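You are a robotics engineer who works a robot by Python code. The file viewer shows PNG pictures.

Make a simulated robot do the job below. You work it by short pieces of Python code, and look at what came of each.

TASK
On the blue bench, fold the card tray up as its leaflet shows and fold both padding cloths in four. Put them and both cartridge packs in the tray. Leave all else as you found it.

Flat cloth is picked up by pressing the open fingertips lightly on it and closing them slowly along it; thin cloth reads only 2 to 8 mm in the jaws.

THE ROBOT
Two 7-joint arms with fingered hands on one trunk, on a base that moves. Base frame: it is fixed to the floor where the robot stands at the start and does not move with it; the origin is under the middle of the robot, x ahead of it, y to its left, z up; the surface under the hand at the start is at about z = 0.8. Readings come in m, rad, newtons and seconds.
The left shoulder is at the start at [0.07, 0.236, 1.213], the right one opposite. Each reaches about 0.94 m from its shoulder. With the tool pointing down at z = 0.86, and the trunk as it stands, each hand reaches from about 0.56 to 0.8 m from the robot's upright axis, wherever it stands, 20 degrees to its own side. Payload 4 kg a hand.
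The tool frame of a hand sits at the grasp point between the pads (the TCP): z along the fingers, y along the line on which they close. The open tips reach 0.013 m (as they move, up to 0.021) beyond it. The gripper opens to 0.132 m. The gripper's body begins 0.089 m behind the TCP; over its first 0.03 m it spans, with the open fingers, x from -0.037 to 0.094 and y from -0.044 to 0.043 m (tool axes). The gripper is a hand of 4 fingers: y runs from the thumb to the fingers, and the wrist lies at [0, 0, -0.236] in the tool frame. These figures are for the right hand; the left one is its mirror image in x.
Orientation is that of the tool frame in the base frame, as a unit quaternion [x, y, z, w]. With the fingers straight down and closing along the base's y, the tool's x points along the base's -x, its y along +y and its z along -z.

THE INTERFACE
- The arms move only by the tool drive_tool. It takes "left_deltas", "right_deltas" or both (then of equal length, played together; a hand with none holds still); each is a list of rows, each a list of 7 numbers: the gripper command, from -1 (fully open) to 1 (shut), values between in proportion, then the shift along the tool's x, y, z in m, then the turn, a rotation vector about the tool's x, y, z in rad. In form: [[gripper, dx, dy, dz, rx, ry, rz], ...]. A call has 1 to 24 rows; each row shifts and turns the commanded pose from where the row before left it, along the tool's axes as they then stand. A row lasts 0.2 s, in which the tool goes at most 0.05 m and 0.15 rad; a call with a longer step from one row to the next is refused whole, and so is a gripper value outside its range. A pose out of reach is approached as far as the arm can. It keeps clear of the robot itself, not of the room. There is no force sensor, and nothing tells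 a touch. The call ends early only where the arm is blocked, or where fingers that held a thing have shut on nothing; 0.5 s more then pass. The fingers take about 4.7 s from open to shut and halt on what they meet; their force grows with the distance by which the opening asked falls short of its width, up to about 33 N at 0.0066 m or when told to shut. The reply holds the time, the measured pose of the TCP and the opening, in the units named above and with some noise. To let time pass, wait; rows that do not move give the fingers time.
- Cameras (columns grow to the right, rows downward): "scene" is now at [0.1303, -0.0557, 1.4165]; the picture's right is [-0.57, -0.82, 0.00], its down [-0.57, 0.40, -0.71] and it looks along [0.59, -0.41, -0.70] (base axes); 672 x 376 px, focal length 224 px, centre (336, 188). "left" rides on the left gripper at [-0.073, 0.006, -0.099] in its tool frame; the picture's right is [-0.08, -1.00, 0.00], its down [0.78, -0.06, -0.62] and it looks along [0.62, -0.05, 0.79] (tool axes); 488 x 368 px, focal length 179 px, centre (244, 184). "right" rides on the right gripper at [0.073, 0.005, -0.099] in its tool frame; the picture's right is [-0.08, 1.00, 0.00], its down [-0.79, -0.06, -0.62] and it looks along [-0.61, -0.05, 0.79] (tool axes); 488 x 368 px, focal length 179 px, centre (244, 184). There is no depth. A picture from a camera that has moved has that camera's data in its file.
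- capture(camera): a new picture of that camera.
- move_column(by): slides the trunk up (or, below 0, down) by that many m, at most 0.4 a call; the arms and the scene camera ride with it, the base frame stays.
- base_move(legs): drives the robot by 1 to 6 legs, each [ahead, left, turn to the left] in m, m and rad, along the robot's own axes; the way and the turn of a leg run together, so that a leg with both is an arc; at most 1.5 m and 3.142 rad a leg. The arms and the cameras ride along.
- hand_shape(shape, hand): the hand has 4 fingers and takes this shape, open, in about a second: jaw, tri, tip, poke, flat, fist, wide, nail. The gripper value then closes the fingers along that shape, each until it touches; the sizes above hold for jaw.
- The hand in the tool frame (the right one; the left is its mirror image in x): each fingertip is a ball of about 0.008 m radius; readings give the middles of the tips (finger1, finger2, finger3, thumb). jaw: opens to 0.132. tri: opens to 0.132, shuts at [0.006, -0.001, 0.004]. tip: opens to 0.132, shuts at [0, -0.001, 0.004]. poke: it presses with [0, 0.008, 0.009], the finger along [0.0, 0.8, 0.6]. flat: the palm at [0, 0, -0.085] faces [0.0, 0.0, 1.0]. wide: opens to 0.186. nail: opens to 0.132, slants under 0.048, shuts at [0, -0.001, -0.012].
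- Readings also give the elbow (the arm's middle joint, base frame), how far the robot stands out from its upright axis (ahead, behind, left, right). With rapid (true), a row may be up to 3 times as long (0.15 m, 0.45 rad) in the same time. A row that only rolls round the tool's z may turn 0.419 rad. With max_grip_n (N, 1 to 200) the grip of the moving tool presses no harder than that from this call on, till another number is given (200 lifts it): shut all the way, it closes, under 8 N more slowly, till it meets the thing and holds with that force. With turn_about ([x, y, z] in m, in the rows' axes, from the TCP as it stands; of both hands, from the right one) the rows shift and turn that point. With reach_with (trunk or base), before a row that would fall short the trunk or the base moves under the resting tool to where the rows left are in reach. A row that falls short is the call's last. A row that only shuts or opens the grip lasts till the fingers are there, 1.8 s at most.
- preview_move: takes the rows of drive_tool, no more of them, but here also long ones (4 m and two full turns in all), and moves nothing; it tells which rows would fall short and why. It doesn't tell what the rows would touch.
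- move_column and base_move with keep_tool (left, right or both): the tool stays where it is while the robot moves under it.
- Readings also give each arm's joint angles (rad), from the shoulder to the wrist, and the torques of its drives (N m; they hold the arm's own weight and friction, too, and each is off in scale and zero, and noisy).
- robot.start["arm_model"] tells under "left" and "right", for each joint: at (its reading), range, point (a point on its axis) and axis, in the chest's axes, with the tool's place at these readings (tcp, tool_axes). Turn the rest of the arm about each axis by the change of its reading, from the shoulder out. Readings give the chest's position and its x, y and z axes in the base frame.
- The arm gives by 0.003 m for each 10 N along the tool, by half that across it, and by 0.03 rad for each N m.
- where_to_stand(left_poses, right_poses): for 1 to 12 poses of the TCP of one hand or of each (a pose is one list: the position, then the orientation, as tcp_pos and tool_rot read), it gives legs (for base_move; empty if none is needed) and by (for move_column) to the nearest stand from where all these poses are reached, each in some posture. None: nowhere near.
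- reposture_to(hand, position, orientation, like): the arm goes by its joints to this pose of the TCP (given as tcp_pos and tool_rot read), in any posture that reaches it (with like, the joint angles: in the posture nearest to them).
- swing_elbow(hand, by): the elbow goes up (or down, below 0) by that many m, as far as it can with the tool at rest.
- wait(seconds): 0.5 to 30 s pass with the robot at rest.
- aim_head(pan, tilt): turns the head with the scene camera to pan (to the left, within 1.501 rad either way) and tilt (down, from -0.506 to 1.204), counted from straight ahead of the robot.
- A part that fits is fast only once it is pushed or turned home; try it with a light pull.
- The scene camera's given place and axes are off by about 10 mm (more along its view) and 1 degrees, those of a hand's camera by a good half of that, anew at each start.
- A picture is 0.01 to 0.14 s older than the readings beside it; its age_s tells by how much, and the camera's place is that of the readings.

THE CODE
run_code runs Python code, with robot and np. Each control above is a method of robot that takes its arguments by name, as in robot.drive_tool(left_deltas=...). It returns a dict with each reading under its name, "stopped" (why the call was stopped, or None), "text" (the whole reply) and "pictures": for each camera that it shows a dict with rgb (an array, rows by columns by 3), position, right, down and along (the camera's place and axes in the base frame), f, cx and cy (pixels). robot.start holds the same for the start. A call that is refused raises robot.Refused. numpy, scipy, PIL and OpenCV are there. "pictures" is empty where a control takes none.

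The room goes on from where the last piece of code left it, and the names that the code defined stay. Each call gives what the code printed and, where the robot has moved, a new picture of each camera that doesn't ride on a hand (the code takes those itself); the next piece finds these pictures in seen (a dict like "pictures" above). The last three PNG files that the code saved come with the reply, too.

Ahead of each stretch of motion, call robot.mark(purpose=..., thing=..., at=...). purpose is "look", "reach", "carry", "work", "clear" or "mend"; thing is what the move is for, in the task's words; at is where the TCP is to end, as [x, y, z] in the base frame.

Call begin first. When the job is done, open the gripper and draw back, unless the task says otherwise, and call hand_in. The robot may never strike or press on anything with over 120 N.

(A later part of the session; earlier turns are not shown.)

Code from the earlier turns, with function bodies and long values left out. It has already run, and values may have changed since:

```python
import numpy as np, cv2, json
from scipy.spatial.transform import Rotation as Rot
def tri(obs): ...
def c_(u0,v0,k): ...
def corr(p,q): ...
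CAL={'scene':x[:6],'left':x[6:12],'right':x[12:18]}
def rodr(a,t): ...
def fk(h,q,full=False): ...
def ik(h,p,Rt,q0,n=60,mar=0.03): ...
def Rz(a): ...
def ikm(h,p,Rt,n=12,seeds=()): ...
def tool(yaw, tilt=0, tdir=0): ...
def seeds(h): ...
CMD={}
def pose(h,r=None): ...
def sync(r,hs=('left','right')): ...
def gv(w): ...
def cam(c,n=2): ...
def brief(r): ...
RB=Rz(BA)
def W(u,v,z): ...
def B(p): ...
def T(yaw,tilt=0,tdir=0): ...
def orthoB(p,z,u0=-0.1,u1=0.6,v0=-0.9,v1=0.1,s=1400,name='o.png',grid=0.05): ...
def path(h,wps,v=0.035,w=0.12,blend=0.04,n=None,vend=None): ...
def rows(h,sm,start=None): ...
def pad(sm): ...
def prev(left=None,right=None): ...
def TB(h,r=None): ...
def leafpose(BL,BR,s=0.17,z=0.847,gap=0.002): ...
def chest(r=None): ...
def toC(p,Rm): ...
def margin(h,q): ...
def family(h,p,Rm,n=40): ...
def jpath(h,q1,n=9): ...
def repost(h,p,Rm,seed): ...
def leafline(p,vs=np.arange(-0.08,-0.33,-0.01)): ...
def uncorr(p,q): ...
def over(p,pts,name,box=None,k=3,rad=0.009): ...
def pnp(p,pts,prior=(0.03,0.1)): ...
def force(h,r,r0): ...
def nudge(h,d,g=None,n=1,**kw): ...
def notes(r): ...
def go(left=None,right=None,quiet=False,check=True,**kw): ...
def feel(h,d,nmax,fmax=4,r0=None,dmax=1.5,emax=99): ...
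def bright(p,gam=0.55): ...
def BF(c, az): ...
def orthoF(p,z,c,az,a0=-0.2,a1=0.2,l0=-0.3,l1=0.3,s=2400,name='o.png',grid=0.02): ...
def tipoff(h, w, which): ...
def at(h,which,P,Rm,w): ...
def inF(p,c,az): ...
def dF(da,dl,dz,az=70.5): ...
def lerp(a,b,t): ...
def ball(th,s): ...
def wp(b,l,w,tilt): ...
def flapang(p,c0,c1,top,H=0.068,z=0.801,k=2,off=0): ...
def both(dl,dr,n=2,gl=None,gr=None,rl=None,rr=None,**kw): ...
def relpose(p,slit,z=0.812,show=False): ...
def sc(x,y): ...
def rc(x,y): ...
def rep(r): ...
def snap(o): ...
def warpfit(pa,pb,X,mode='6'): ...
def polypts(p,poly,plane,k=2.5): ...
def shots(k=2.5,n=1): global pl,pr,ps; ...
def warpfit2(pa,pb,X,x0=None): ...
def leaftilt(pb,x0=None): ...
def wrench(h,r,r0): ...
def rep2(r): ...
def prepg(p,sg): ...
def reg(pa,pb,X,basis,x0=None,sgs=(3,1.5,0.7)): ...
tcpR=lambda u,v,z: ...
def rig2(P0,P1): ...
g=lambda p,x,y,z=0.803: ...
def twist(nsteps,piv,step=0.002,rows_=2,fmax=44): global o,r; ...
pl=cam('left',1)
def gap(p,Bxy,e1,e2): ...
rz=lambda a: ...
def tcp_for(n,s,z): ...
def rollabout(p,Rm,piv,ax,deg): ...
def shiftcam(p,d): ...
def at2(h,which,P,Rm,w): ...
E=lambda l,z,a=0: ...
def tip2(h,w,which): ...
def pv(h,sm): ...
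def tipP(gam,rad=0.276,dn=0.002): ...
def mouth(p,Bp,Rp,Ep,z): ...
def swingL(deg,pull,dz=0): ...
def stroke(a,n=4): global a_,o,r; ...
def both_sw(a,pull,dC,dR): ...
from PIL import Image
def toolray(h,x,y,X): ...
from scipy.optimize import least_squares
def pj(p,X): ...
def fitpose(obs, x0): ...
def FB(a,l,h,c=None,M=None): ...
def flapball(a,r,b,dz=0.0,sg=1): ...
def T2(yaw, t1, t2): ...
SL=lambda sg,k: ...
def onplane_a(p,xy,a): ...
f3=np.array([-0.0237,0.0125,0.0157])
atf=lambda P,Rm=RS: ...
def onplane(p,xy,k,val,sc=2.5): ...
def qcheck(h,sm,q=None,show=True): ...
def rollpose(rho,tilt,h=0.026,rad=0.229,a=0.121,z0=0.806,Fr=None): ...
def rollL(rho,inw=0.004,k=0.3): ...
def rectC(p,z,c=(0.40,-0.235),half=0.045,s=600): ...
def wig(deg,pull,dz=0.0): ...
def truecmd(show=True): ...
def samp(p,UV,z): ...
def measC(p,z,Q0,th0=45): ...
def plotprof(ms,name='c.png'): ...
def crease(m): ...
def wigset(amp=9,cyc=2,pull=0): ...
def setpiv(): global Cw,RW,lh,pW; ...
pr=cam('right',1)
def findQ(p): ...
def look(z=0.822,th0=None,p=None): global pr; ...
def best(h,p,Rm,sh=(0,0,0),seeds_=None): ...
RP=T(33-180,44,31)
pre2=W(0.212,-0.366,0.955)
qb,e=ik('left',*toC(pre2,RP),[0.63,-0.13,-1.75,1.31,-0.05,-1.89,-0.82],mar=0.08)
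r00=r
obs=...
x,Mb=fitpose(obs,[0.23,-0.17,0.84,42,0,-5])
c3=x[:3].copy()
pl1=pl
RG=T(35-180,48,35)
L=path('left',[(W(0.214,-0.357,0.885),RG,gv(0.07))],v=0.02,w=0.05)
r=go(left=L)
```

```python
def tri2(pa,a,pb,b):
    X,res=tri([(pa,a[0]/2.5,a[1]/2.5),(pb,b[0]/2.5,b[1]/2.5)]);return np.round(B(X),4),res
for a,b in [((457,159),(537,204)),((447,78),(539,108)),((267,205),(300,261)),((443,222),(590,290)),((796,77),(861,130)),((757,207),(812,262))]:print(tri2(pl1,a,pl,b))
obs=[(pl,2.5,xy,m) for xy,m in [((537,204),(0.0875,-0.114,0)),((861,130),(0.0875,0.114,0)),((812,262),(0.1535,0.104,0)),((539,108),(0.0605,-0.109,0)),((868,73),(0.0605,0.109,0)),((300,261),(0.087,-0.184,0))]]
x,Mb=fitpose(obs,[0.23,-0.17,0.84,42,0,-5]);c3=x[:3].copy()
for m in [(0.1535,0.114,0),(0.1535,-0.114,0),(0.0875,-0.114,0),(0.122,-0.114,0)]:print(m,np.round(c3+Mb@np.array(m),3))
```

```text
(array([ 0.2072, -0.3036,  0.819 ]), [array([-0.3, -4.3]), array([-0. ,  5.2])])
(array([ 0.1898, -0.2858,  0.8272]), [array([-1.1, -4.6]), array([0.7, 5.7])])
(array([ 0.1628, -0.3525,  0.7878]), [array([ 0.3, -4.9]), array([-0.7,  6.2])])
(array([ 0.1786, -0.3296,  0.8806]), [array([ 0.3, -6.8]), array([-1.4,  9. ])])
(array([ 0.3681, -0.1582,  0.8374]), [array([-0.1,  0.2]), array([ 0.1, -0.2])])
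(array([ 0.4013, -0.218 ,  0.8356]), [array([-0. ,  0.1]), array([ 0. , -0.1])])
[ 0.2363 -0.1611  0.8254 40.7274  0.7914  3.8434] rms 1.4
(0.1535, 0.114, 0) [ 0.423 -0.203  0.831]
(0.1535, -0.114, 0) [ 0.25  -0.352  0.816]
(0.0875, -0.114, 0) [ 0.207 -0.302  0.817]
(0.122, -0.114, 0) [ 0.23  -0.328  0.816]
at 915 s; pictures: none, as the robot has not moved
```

```python
RG=T(38-180,44,34)
L=path('left',[(W(0.2185,-0.3455,0.842),RG,gv(0.04)),(W(0.217,-0.346,0.840),RG,1.0)],v=0.012,w=0.05,blend=0.003)
r=go(left=L,quiet=True);rl0=r;rep(r);print(r['left_fingertips'],r['left_gripper_width'])
def recl(tau,s=0.125,pen=0.002):
    t=np.radians(tau);up_=0.598-max(0,-0.04*np.cos(t)+0.262*np.sin(t))
    def pt(y,z):return np.array([up_+y*np.cos(t)+z*np.sin(t),0.80-y*np.sin(t)+z*np.cos(t)])
    o=0.008-pen;ball=pt(-0.19+0.5*s-0.866*o,0.006+0.866*s+0.5*o);mouth=pt(-0.19,0.005)
    sl=np.arcsin(np.clip((mouth[1]-0.817)/0.19,-1,1))
    return ball,mouth,mouth[0]-0.19*np.cos(sl),np.degrees(sl)
for t in (8.7,18,27,33):print(t,recl(t))
print(B(pose('right')[0]+pose('right')[1]@f3));shots()
```

```text
l at [ 0.2156 -0.3457  0.841 ] err [-1.4  0.3  1. ] F [0. 0. 0.] tip 0.0 | r at [ 0.4501 -0.3313  0.9431] err [-5.9  0.1  4.8] F [-11.8  -1.1  11. ] tip 2.6 |  None
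[[-0.0223, 0.0107, 0.0035], [0.0002, 0.011, 0.0032], [0.0226, -0.0044, -0.0022], [-0.0009, -0.0034, -0.0014]] 0.006
8.7 (array([0.4845, 0.936 ]), array([0.4109, 0.8337]), np.float64(0.22158564504240344), np.float64(5.037062928121407))
18 (array([0.4651, 0.9525]), array([0.3759, 0.8635]), np.float64(0.19169419696578263), np.float64(14.156489278177387))
27 (array([0.4497, 0.9647]), array([0.3477, 0.8907]), np.float64(0.1725553311504545), np.float64(22.827894826636612))
33 (array([0.4414, 0.9706]), array([0.3322, 0.9077]), np.float64(0.1652598621221101), np.float64(28.505011684089514))
[ 0.48   -0.3352  0.9354]
at 924 s; pictures: scene, r.png, l.png
```

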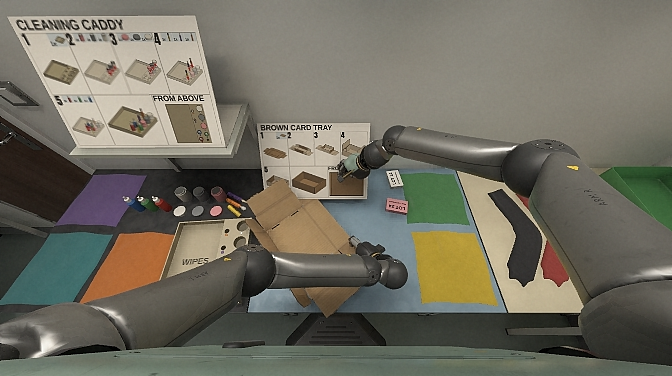

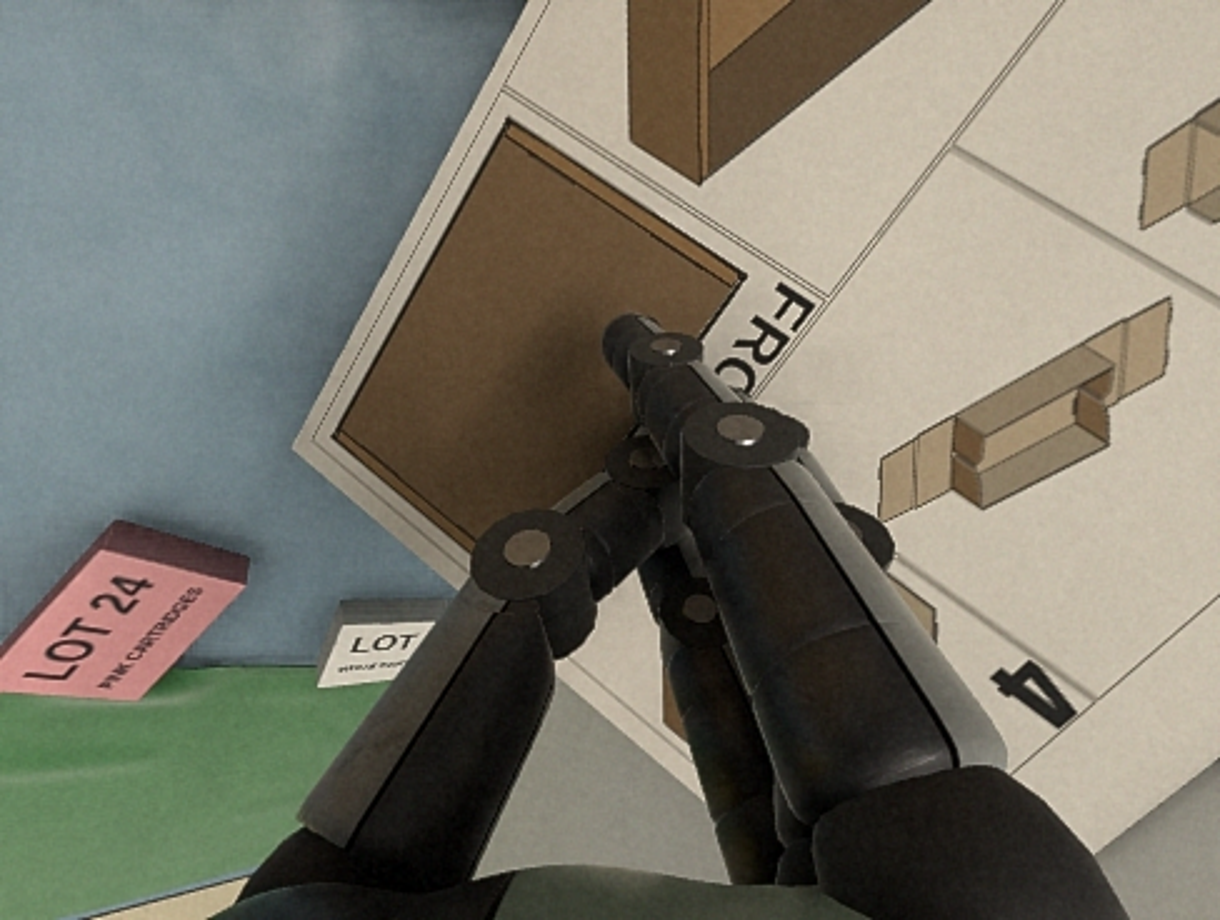

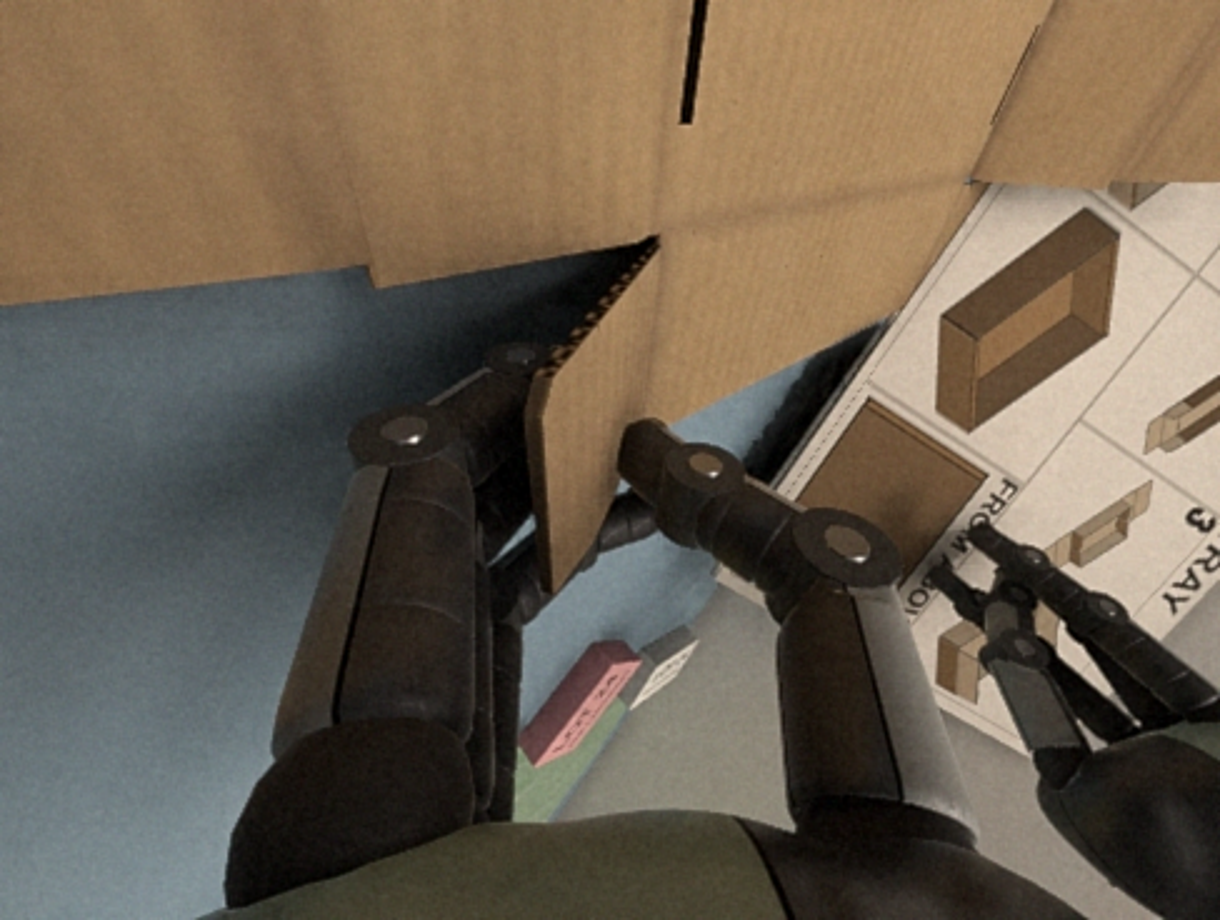

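```python
az=36.;lh=np.array([np.cos(np.radians(az)),np.sin(np.radians(az)),0]);ah=np.array([lh[1],-lh[0],0])
p,Rm=CMD['left'];d=RB@(-0.013*ah+0.003*lh)
r=go(left=[(p,Rm,gv(0.018)),(p+d/2,Rm,gv(0.018)),(p+d,Rm,gv(0.016)),(p+d,Rm,1.0)],quiet=True,check=False);rl0=r;print(r['left_fingertips'],r['left_gripper_width'])
pL0,RL0=CMD['left'];e0=recl(8.7)[2]
def reclL(tau,ex=0.0,dv=-0.03):
    f=(tau-8.7)/(27-8.7)
    return pL0+RB@np.array([recl(tau)[2]-e0-ex,dv*min(f*2,1),0.002*f]),T(38-180,44-10*min(f,1.2),34-8*min(f,1.2)),1.0
def reclR(tau,pen=0.002):
    f=(tau-8.7)/(27-8.7);b=recl(tau,0.125+0.02*min(f,1),pen)[0];return atf(W(b[0]-0.002,-0.335,b[1]))
taus=np.linspace(8.7,18,9)[1:]
robot.mark(purpose='mend',thing='leaflet: tilt it back to open the gap the blank is caught in',at=list(map(float,reclL(18)[0])))
r=go(left=[reclL(t) for t in taus],right=[reclR(t) for t in taus],quiet=True);rep(r);shots()
```

```text
[[-0.0234, 0.0069, 0.005], [-0.0004, 0.006, 0.004], [0.0231, 0.0046, 0.0056], [-0.0004, -0.0085, 0.0019]] 0.0003
l at [ 0.1828 -0.3627  0.8397] err [ 0.9  1.  -1.3] F [ 5.3  1.8 -1.7] tip 1.8 | r at [ 0.4431 -0.3319  0.9662] err [ 2.4 -0.4 -0.5] F [ 5.6  1.7 -2.8] tip 7.8 |  None
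at 931 s; pictures: scene, r.png, l.png
```

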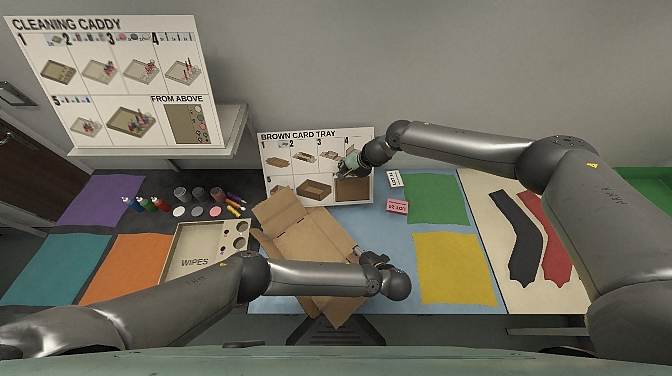

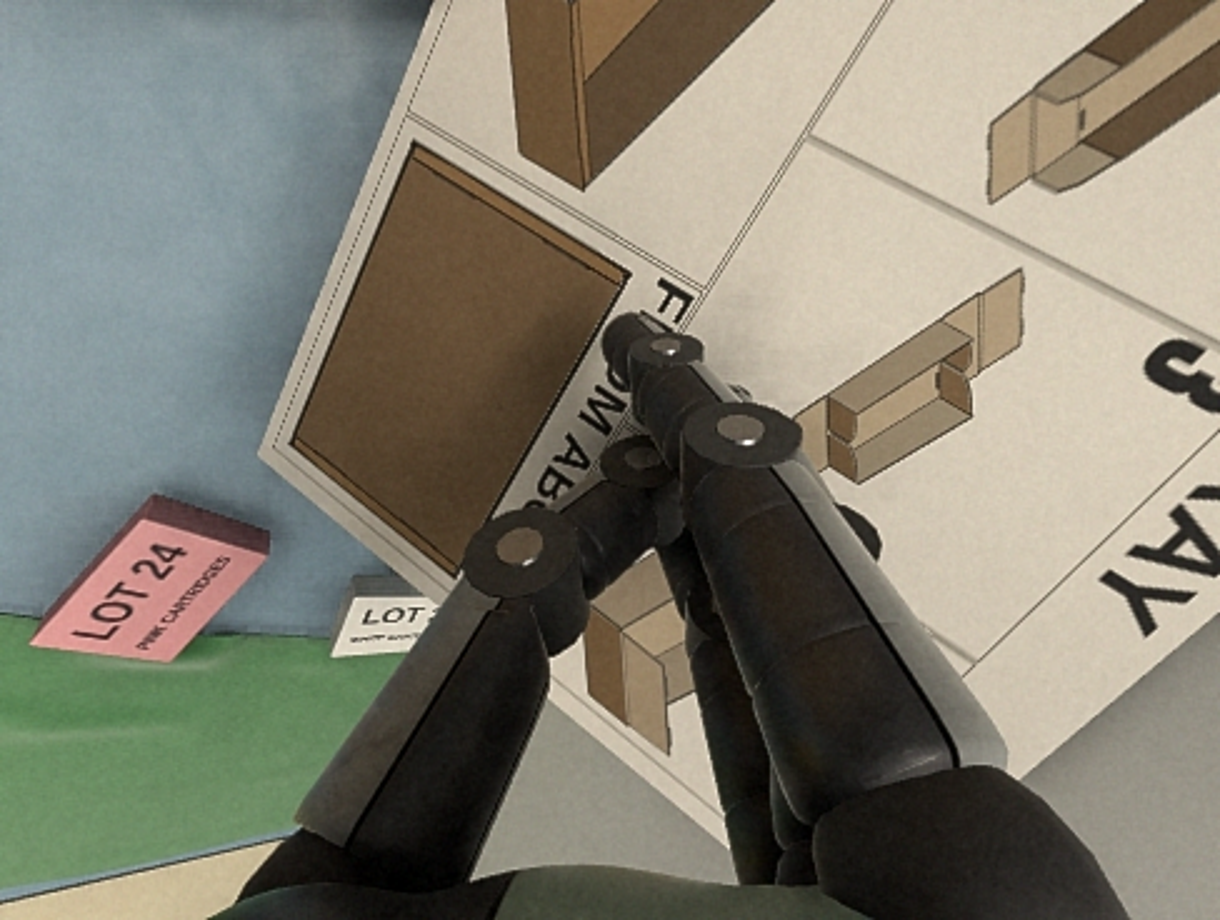

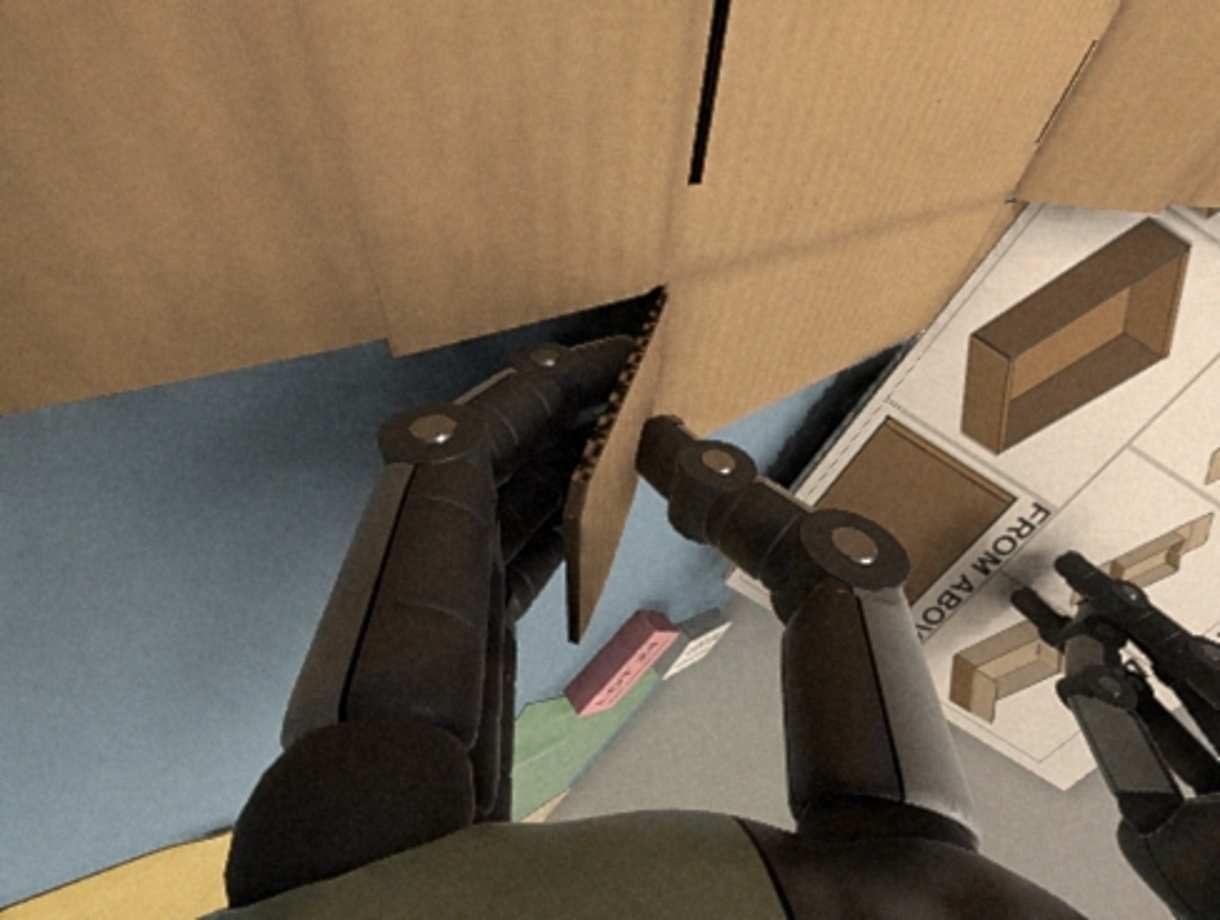

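```python
ps=corr(seen['scene'],CAL['scene'])
def crop(p,x0,y0,x1,y1,k,name):
    Image.fromarray(p['rgb'][y0:y1,x0:x1]).resize(((x1-x0)*k,(y1-y0)*k),Image.BICUBIC).save(name)
crop(ps,220,110,420,330,5,'c.png')
def fitleaf(obs,x0=(0.39,-0.22,0.85,92,15,0)):
    def M(x):
        t=np.radians(x[3]);A=np.array([[np.sin(t),np.cos(t),0],[-np.cos(t),np.sin(t),0],[0,0,1.]])
        return A@Rot.from_euler('yx',np.radians([x[4],x[5]])).as_matrix()
    loc=lambda xs,s:np.array([0.5*s,0.21-xs,0.866*s])
    def res(x): return np.concatenate([pj(p,W(*(x[:3]+M(x)@loc(*m))))-np.array(xy)/k for p,k,xy,m in obs])
    s=least_squares(res,np.array(x0,float),x_scale=[.01,.01,.01,1,1,1]);x=s.x;print('leaflet mouth centre',np.round(x[:3],3),'az %.1f tilt %.1f roll %.1f rms %.1f'%(x[3],x[4],x[5],np.sqrt(np.mean(s.fun**2))))
    print(' rear',[np.round(x[:3]+M(x)@np.array([0.19,y,-0.005]),3) for y in (0.21,-0.21)],'top',[np.round(x[:3]+M(x)@loc(y,0.3),3) for y in (0,0.42)]);return x,M(x)
xl,Ml=fitleaf([(ps,1,(256,133),(0,0.3)),(ps,1,(374,126),(0.42,0.3)),(ps,1,(372.5,200),(0.42,0)),(pr,2.5,(258,455),(0.42,0)),(pl,2.5,(724,577),(0.42,0)),(pl,2.5,(1063,789),(0.42,0.3)),(pr,2.5,(407,113),(0.268,0.008)),(pl,2.5,(889,400),(0.268,0.008))])
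print(tri2(pr,(407,113),pl,(889,400)),tri2(pr,(258,455),pl,(724,577)))
obs=[(pl,2.5,xy,m) for xy,m in [((664,286),(0.0875,-0.114,0)),((1012,201),(0.0875,0.114,0)),((920,334),(0.1535,0.104,0)),((695,183),(0.0605,-0.109,0)),((1036,143),(0.0605,0.109,0)),((1095,41),(0.0255,0.109,0))]]
x,Mb=fitpose(obs,[0.23,-0.17,0.84,42,0,5]);c3=x[:3].copy()
for m in [(0.1535,0.114,0),(0.1535,-0.114,0),(0.0875,0.114,0),(-0.0875,0.114,0)]:print(m,np.round(c3+Mb@np.array(m),3))
```

```text
leaflet mouth centre [ 0.377 -0.223  0.832] az 92.8 tilt 9.5 roll -0.3 rms 1.7
 rear [array([ 0.553, -0.004,  0.795]), array([ 0.574, -0.423,  0.797])] top [array([ 0.557, -0.002,  1.063]), array([ 0.578, -0.422,  1.065])]
(array([ 0.3853, -0.2786,  0.8373]), [array([ 0.3, -1.2]), array([-0.5,  0.5])]) (array([ 0.3876, -0.4331,  0.8302]), [array([ 1.7, -3. ]), array([-0.5,  2.1])])
[ 0.2167 -0.1787  0.8191 40.0327 -0.2168  2.7839] rms 1.48
(0.1535, 0.114, 0) [ 0.403 -0.223  0.825]
(0.1535, -0.114, 0) [ 0.228 -0.369  0.814]
(0.0875, 0.114, 0) [ 0.36  -0.172  0.825]
(-0.0875, 0.114, 0) [ 0.248 -0.038  0.824]
at 931 s; pictures: c.png
```

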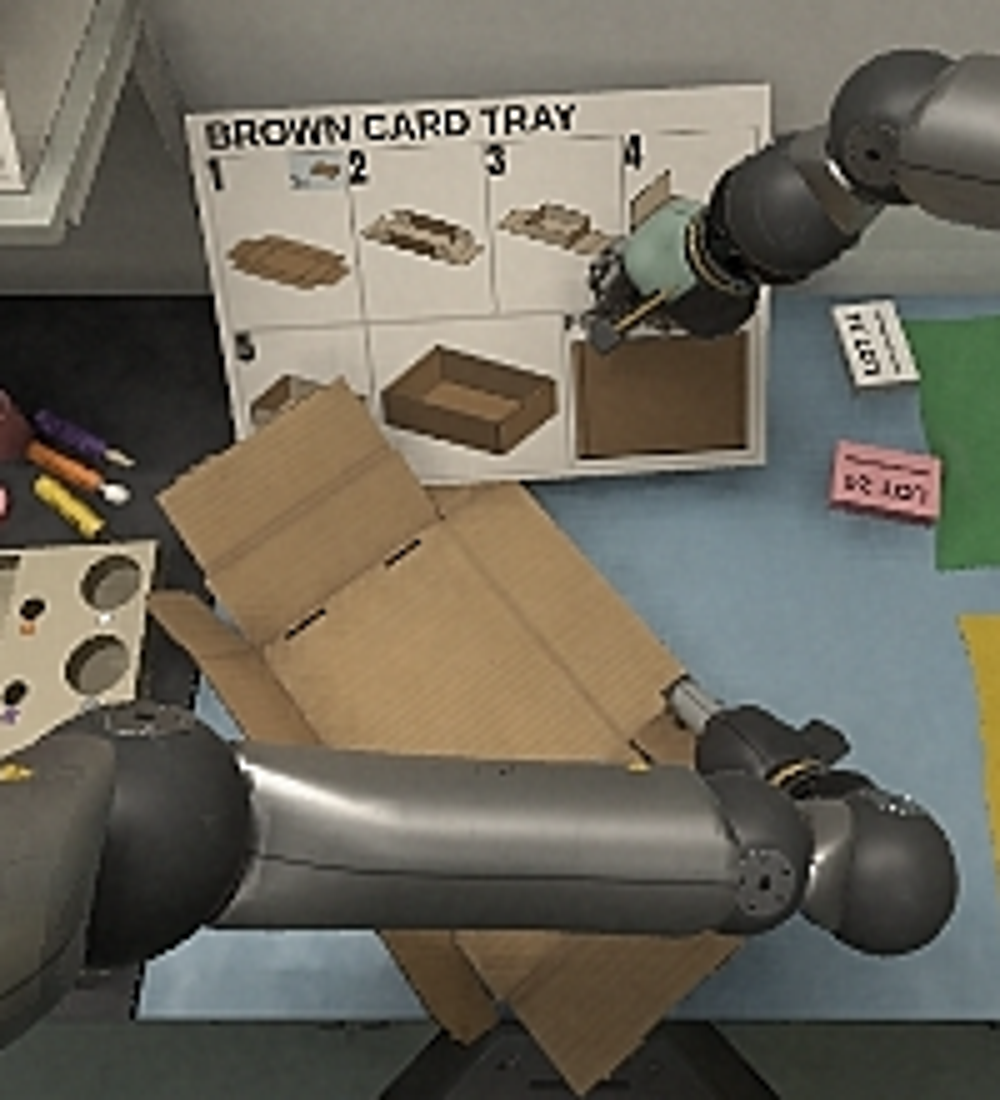

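```python
def ballat(tau,um,s,pen=0.0):
    b=np.radians(60-tau);o=0.008-pen;return um+s*np.cos(b)-o*np.sin(b),0.803+0.19*np.sin(np.radians(tau))+s*np.sin(b)+o*np.cos(b)
wp=[ballat(9.5,0.383,0.19,-0.001),ballat(11,0.382,0.22),ballat(19,0.366,0.22,0.001),ballat(26,0.350,0.22,0.001)]
Rp=path('right',[atf(W(b[0],-0.30,b[1])) for b in wp[:2]],v=0.02,blend=0.003)
n0=len(Rp);n=9
Rp+=[atf(W(*(lambda b:(b[0],-0.30,b[1]))(ballat(11+15*f,0.382-0.032*f,0.22,0.001)))) for f in np.linspace(0,1,n+1)[1:]]
p,Rm=CMD['left']
L=[(p,Rm,1.0)]*n0+[(p+RB@np.array([-0.018*f,-0.008*f,0]),T(38-180,39-3*f,30-3*f),1.0) for f in np.linspace(0,1,n+1)[1:]]
r=go(left=L,right=Rp,quiet=True);rep(r);shots();ps=corr(seen['scene'],CAL['scene'])
```

```text
l at [ 0.169  -0.3683  0.8414] err [5.1 3.5 0.4] F [13.4  5.2 -0.4] tip 2.7 | r at [ 0.4971 -0.2974  1.0239] err [-1.4 -0.9  1.4] F [-7.8 -1.3  4.1] tip 4.1 |  None
at 939 s; pictures: scene, r.png, l.png
```

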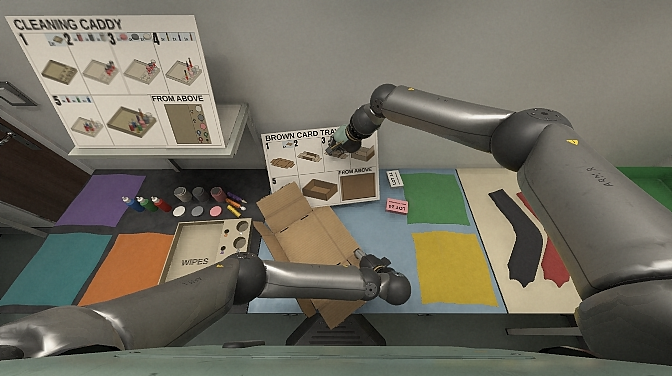

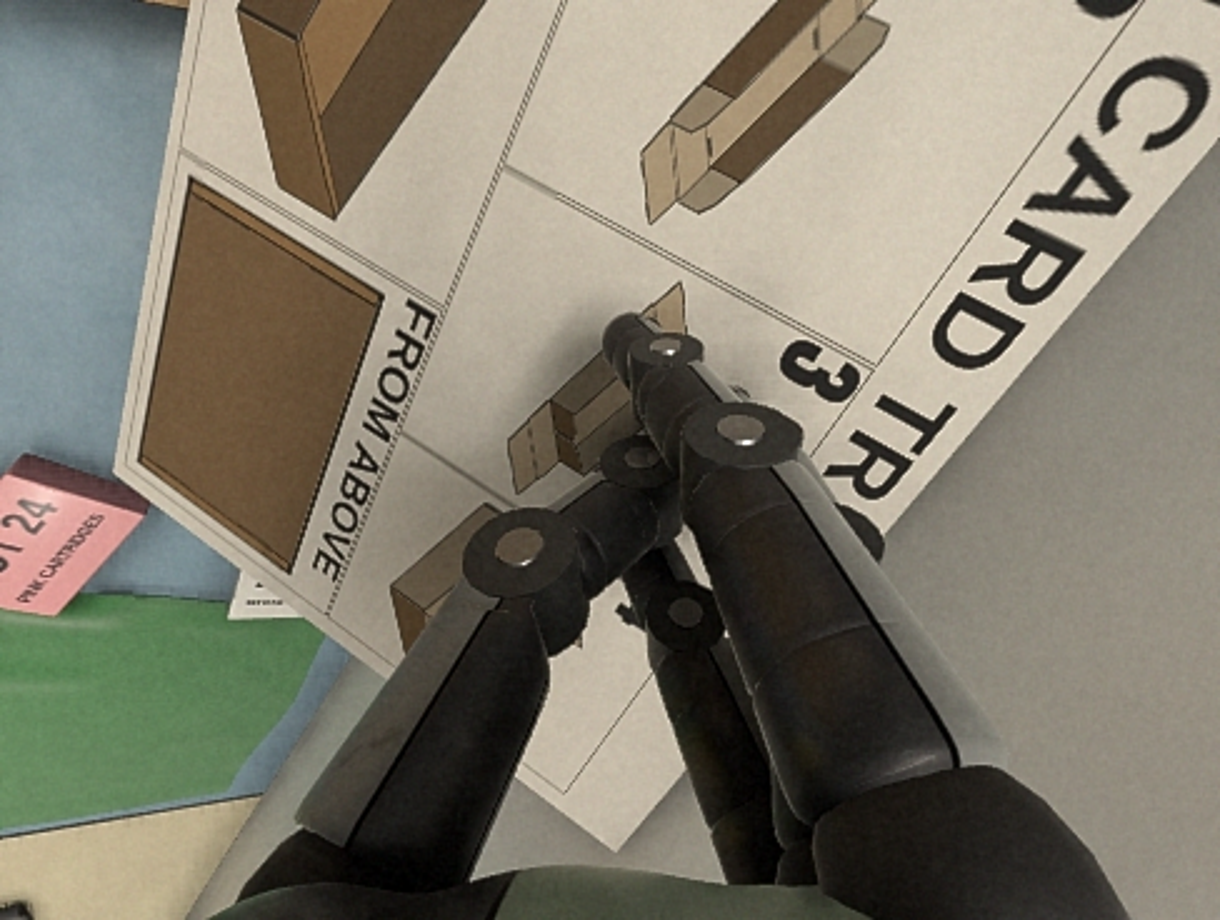

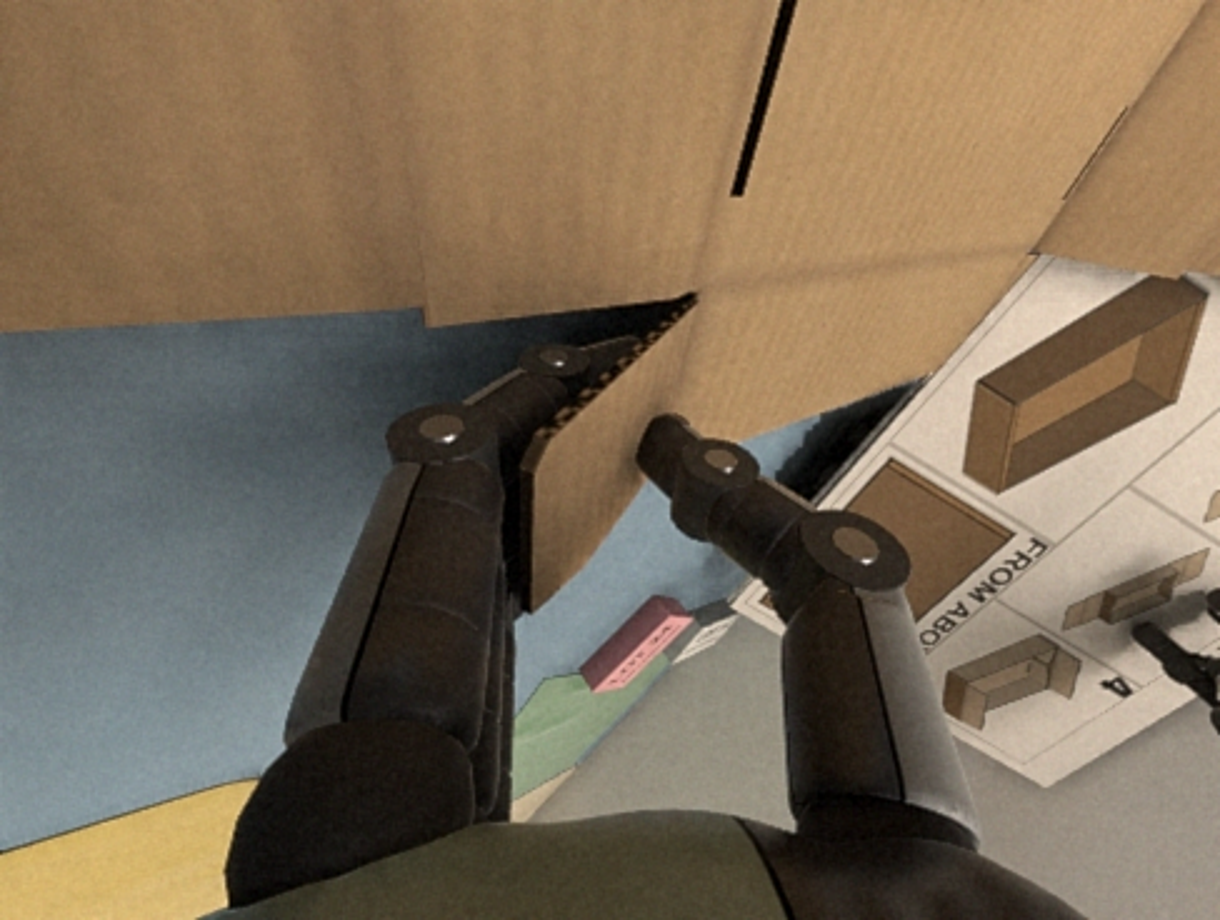

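```python
xl,Ml=fitleaf([(ps,1,(261,134),(0,0.3)),(ps,1,(378,123),(0.42,0.3)),(pr,2.5,(112,472),(0.42,0)),(pr,2.5,(618,852),(0.42,0.3)),(pl,2.5,(728,605),(0.42,0)),(pl,2.5,(1045,787),(0.42,0.3)),(pr,2.5,(181,150),(0.268,0.008)),(pl,2.5,(891,443),(0.268,0.008))])
obs=[(pl,2.5,xy,m) for xy,m in [((695,293),(0.0875,-0.114,0)),((1030,255),(0.0875,0.114,0)),((930,375),(0.1535,0.104,0)),((737,195),(0.0605,-0.109,0)),((1063,199),(0.0605,0.109,0)),((1126,108),(0.0255,0.109,0))]]
x,Mb=fitpose(obs,[0.23,-0.17,0.84,42,0,5]);c3=x[:3].copy()
for m in [(0.1535,0.114,0),(0.1535,-0.114,0),(0.0875,0.114,0),(-0.0875,0.114,0)]:print(m,np.round(c3+Mb@np.array(m),3))
n_=Ml.T@Mb[:,2];print('card normal in leaflet frame',np.round(n_,2),'opening',np.degrees(np.arctan2(-n_[0],n_[2])))
crop(ps,220,110,420,330,5,'c.png');crop(pl,330,80,450,200,8,'c2.png')
```

```text
leaflet mouth centre [ 0.372 -0.248  0.842] az 95.7 tilt 10.9 roll 0.7 rms 1.5
 rear [array([ 0.536, -0.02 ,  0.804]), array([ 0.578, -0.438,  0.799])] top [array([ 0.547, -0.022,  1.072]), array([ 0.589, -0.44 ,  1.066])]
[ 0.2215 -0.1859  0.8285 34.6034  0.2509  4.0529] rms 1.36
(0.1535, 0.114, 0) [ 0.402 -0.248  0.836]
(0.1535, -0.114, 0) [ 0.215 -0.377  0.82 ]
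(0.0875, 0.114, 0) [ 0.365 -0.193  0.836]
(-0.0875, 0.114, 0) [ 0.265 -0.049  0.837]
card normal in leaflet frame [-0.25 -0.03  0.97] opening 14.311690398883565
at 939 s; pictures: c.png, c2.png
```

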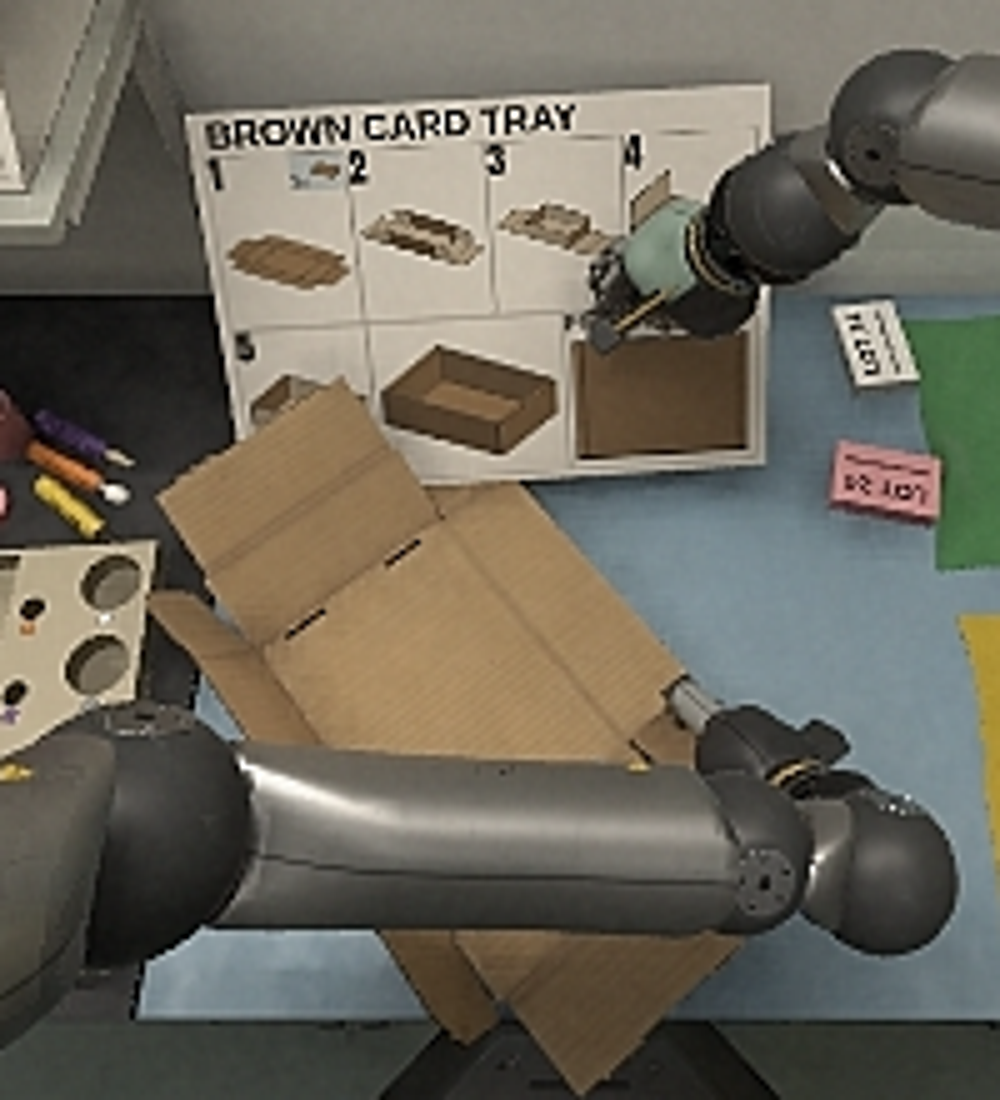

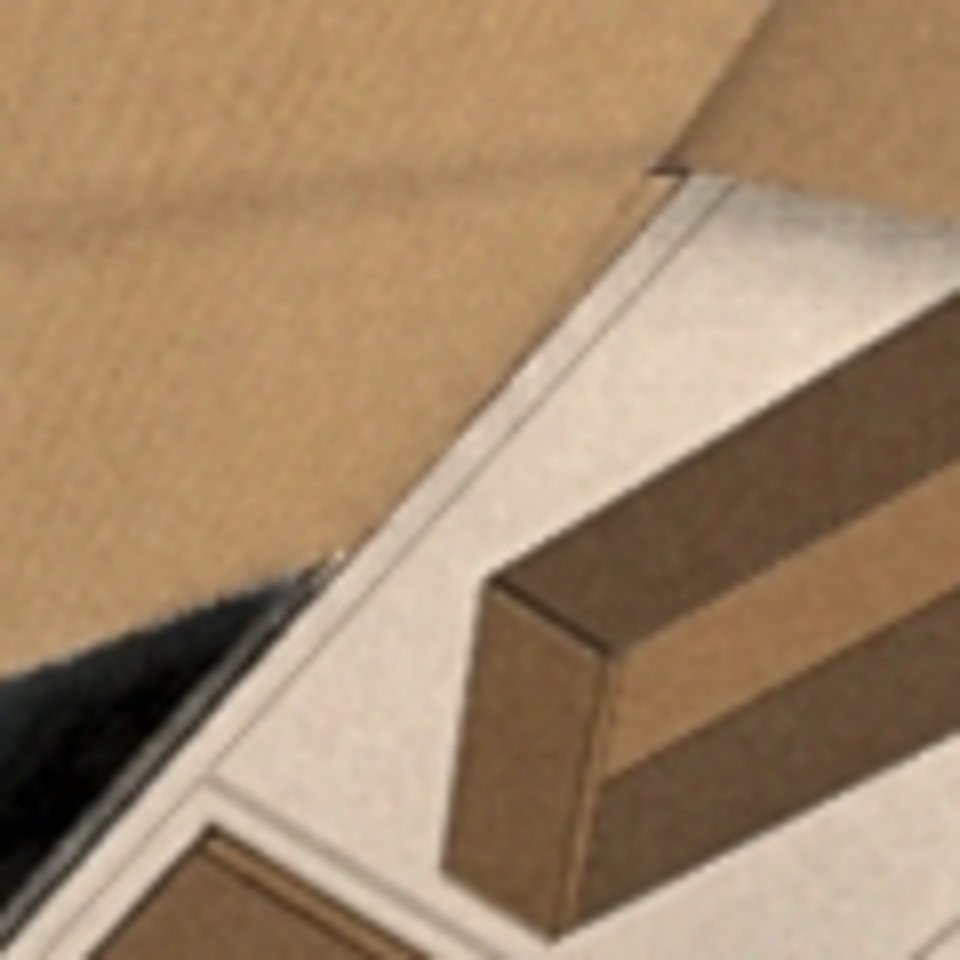

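```python
for i in range(5):
    r=both((-0.007,-0.001,-0.0005),(0,0,0),n=2,rl=(0,1.0,0),check=False);o=rep(r)
    if o['left'][0]>19: break
shots();ps=cam('scene',1);crop(ps,220,110,420,330,5,'c.png')
```

```text
l at [ 0.1642 -0.3668  0.8402] err [ 7.3  5.9 -0.3] F [18.5  7.8 -2.1] tip 2.6 | r at [ 0.4962 -0.2978  1.026 ] err [-2.3 -1.4  3.5] F [-13.   -4.1   9.2] tip 1.3 |  None
l at [ 0.1578 -0.3676  0.8402] err [7.9 6.2 0.2] F [21.5  8.6 -3.1] tip 2.6 | r at [ 0.4956 -0.2977  1.0271] err [-2.9 -1.3  4.6] F [-14.8  -5.1  10.9] tip 1.8 |  None
at 944 s; pictures: scene, r.png, l.png, c.png
```

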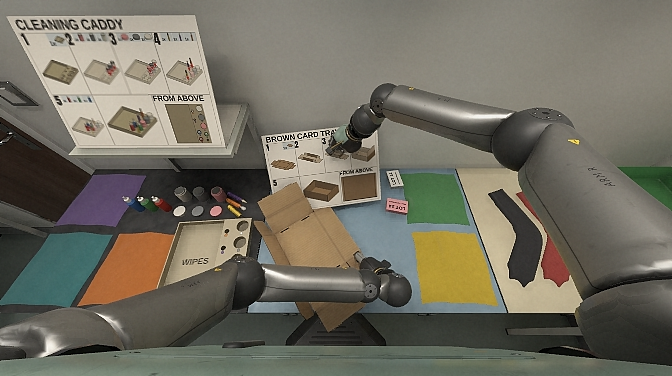

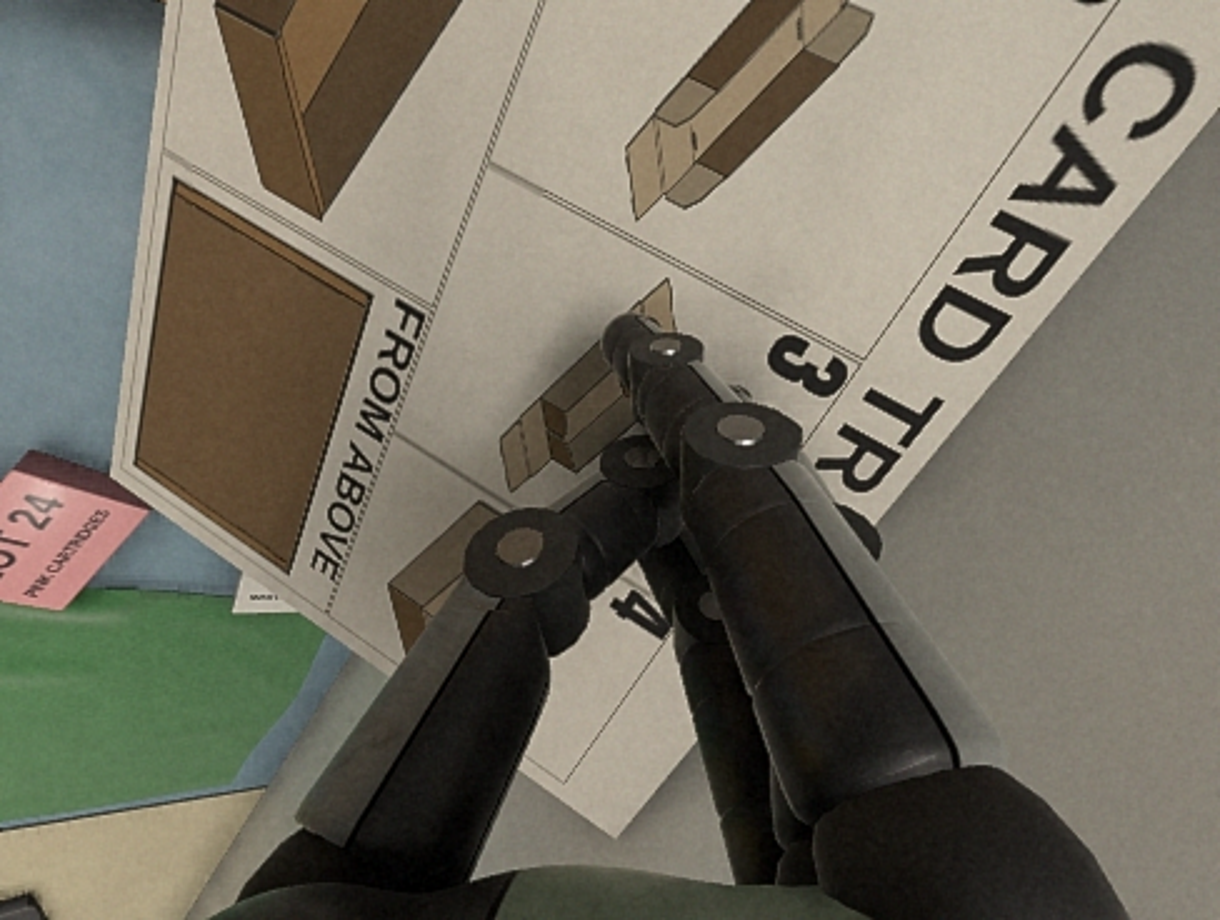

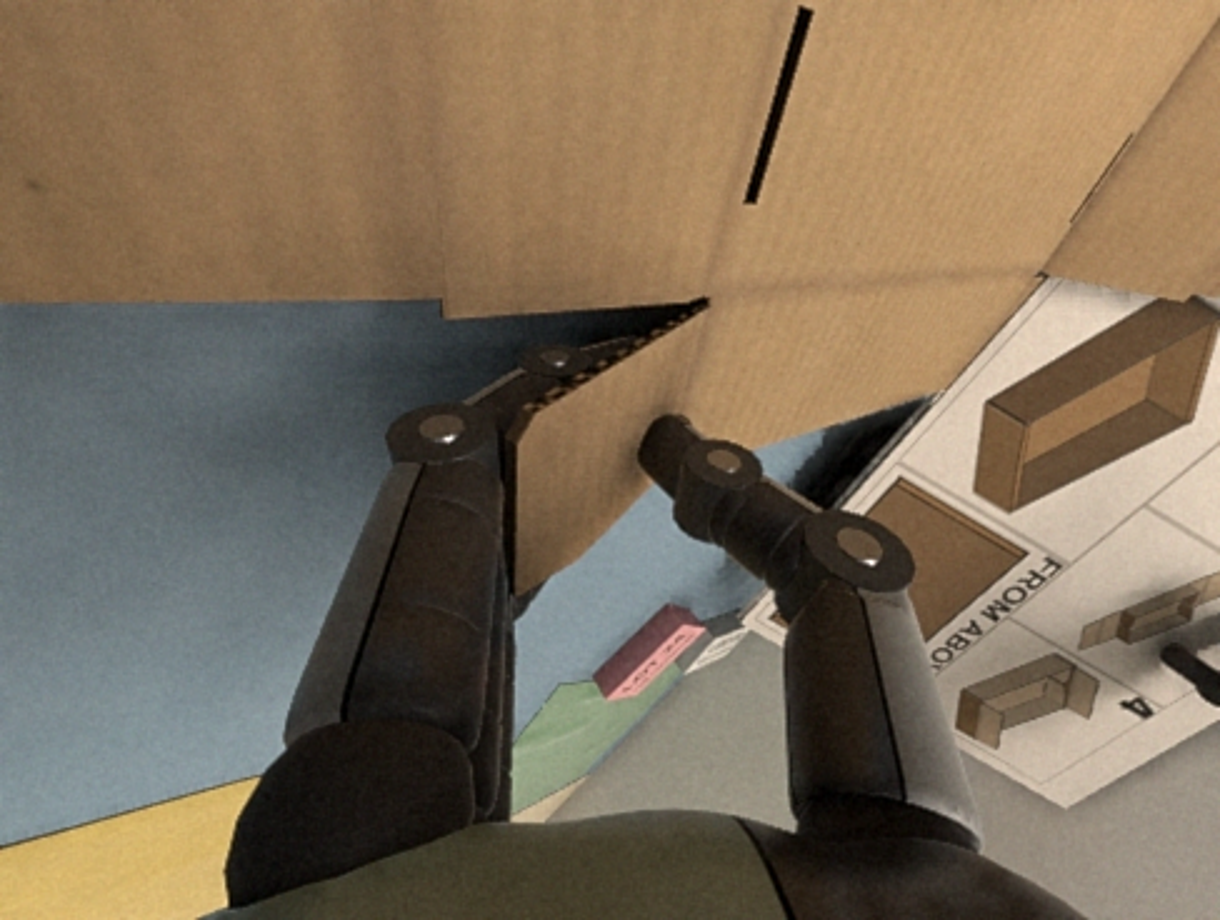

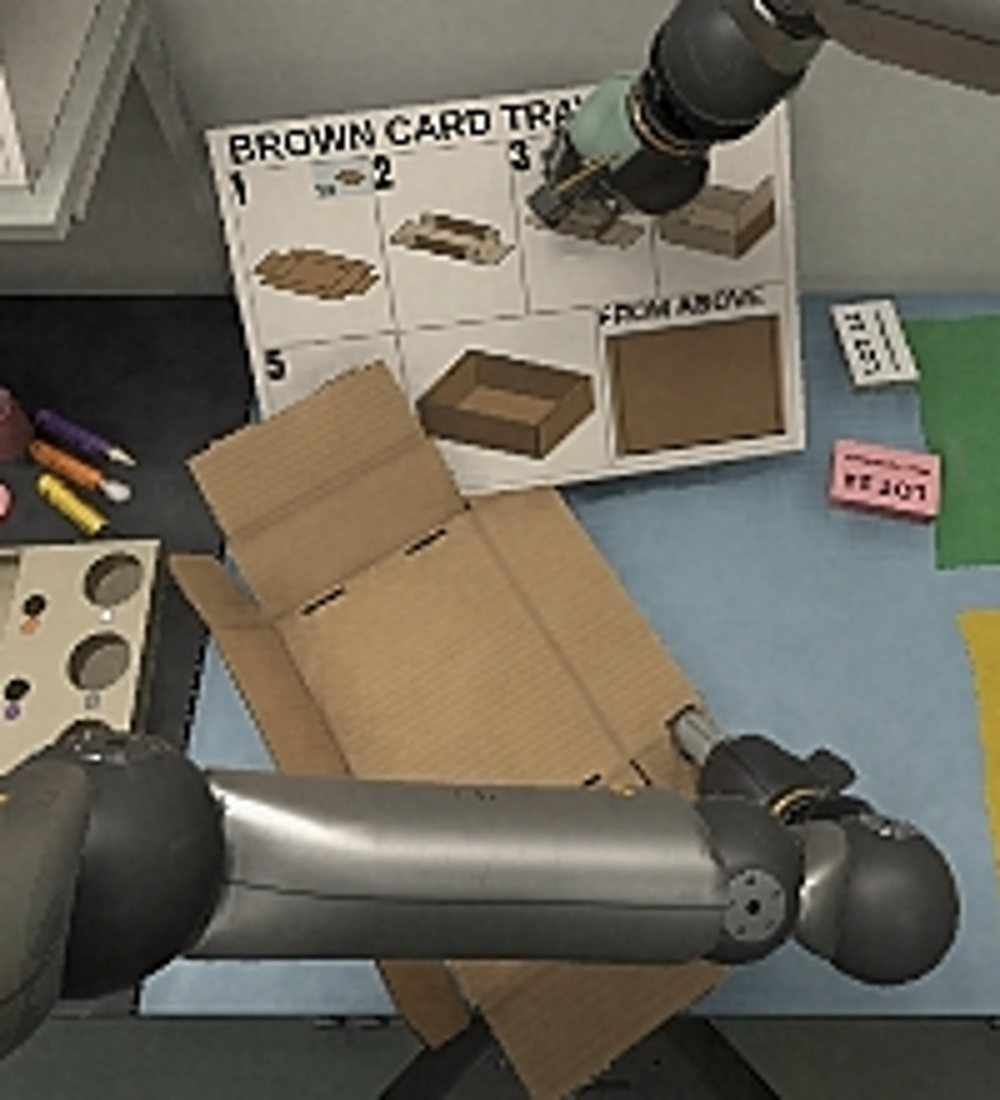

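```python
shots()
ps=cam('scene',1)
Image.fromarray(ps['rgb']).resize((672*2,376*2),Image.BICUBIC).save('s.png')
print(truecmd())
```

```text
left true cmd [ 0.1489 -0.372   0.8401] my cmd [ 0.1499 -0.3737  0.84  ] meas [ 0.1578 -0.3676  0.8402]
right true cmd [ 0.5023 -0.2978  1.0205] my cmd [ 0.4985 -0.2964  1.0225] meas [ 0.4956 -0.2977  1.0271]
{'left': array([ 0.3171, -0.1836,  0.8401]), 'right': array([ 0.6778, -0.1678,  1.0205])}
at 948 s; pictures: scene, r.png, l.png, s.png
```

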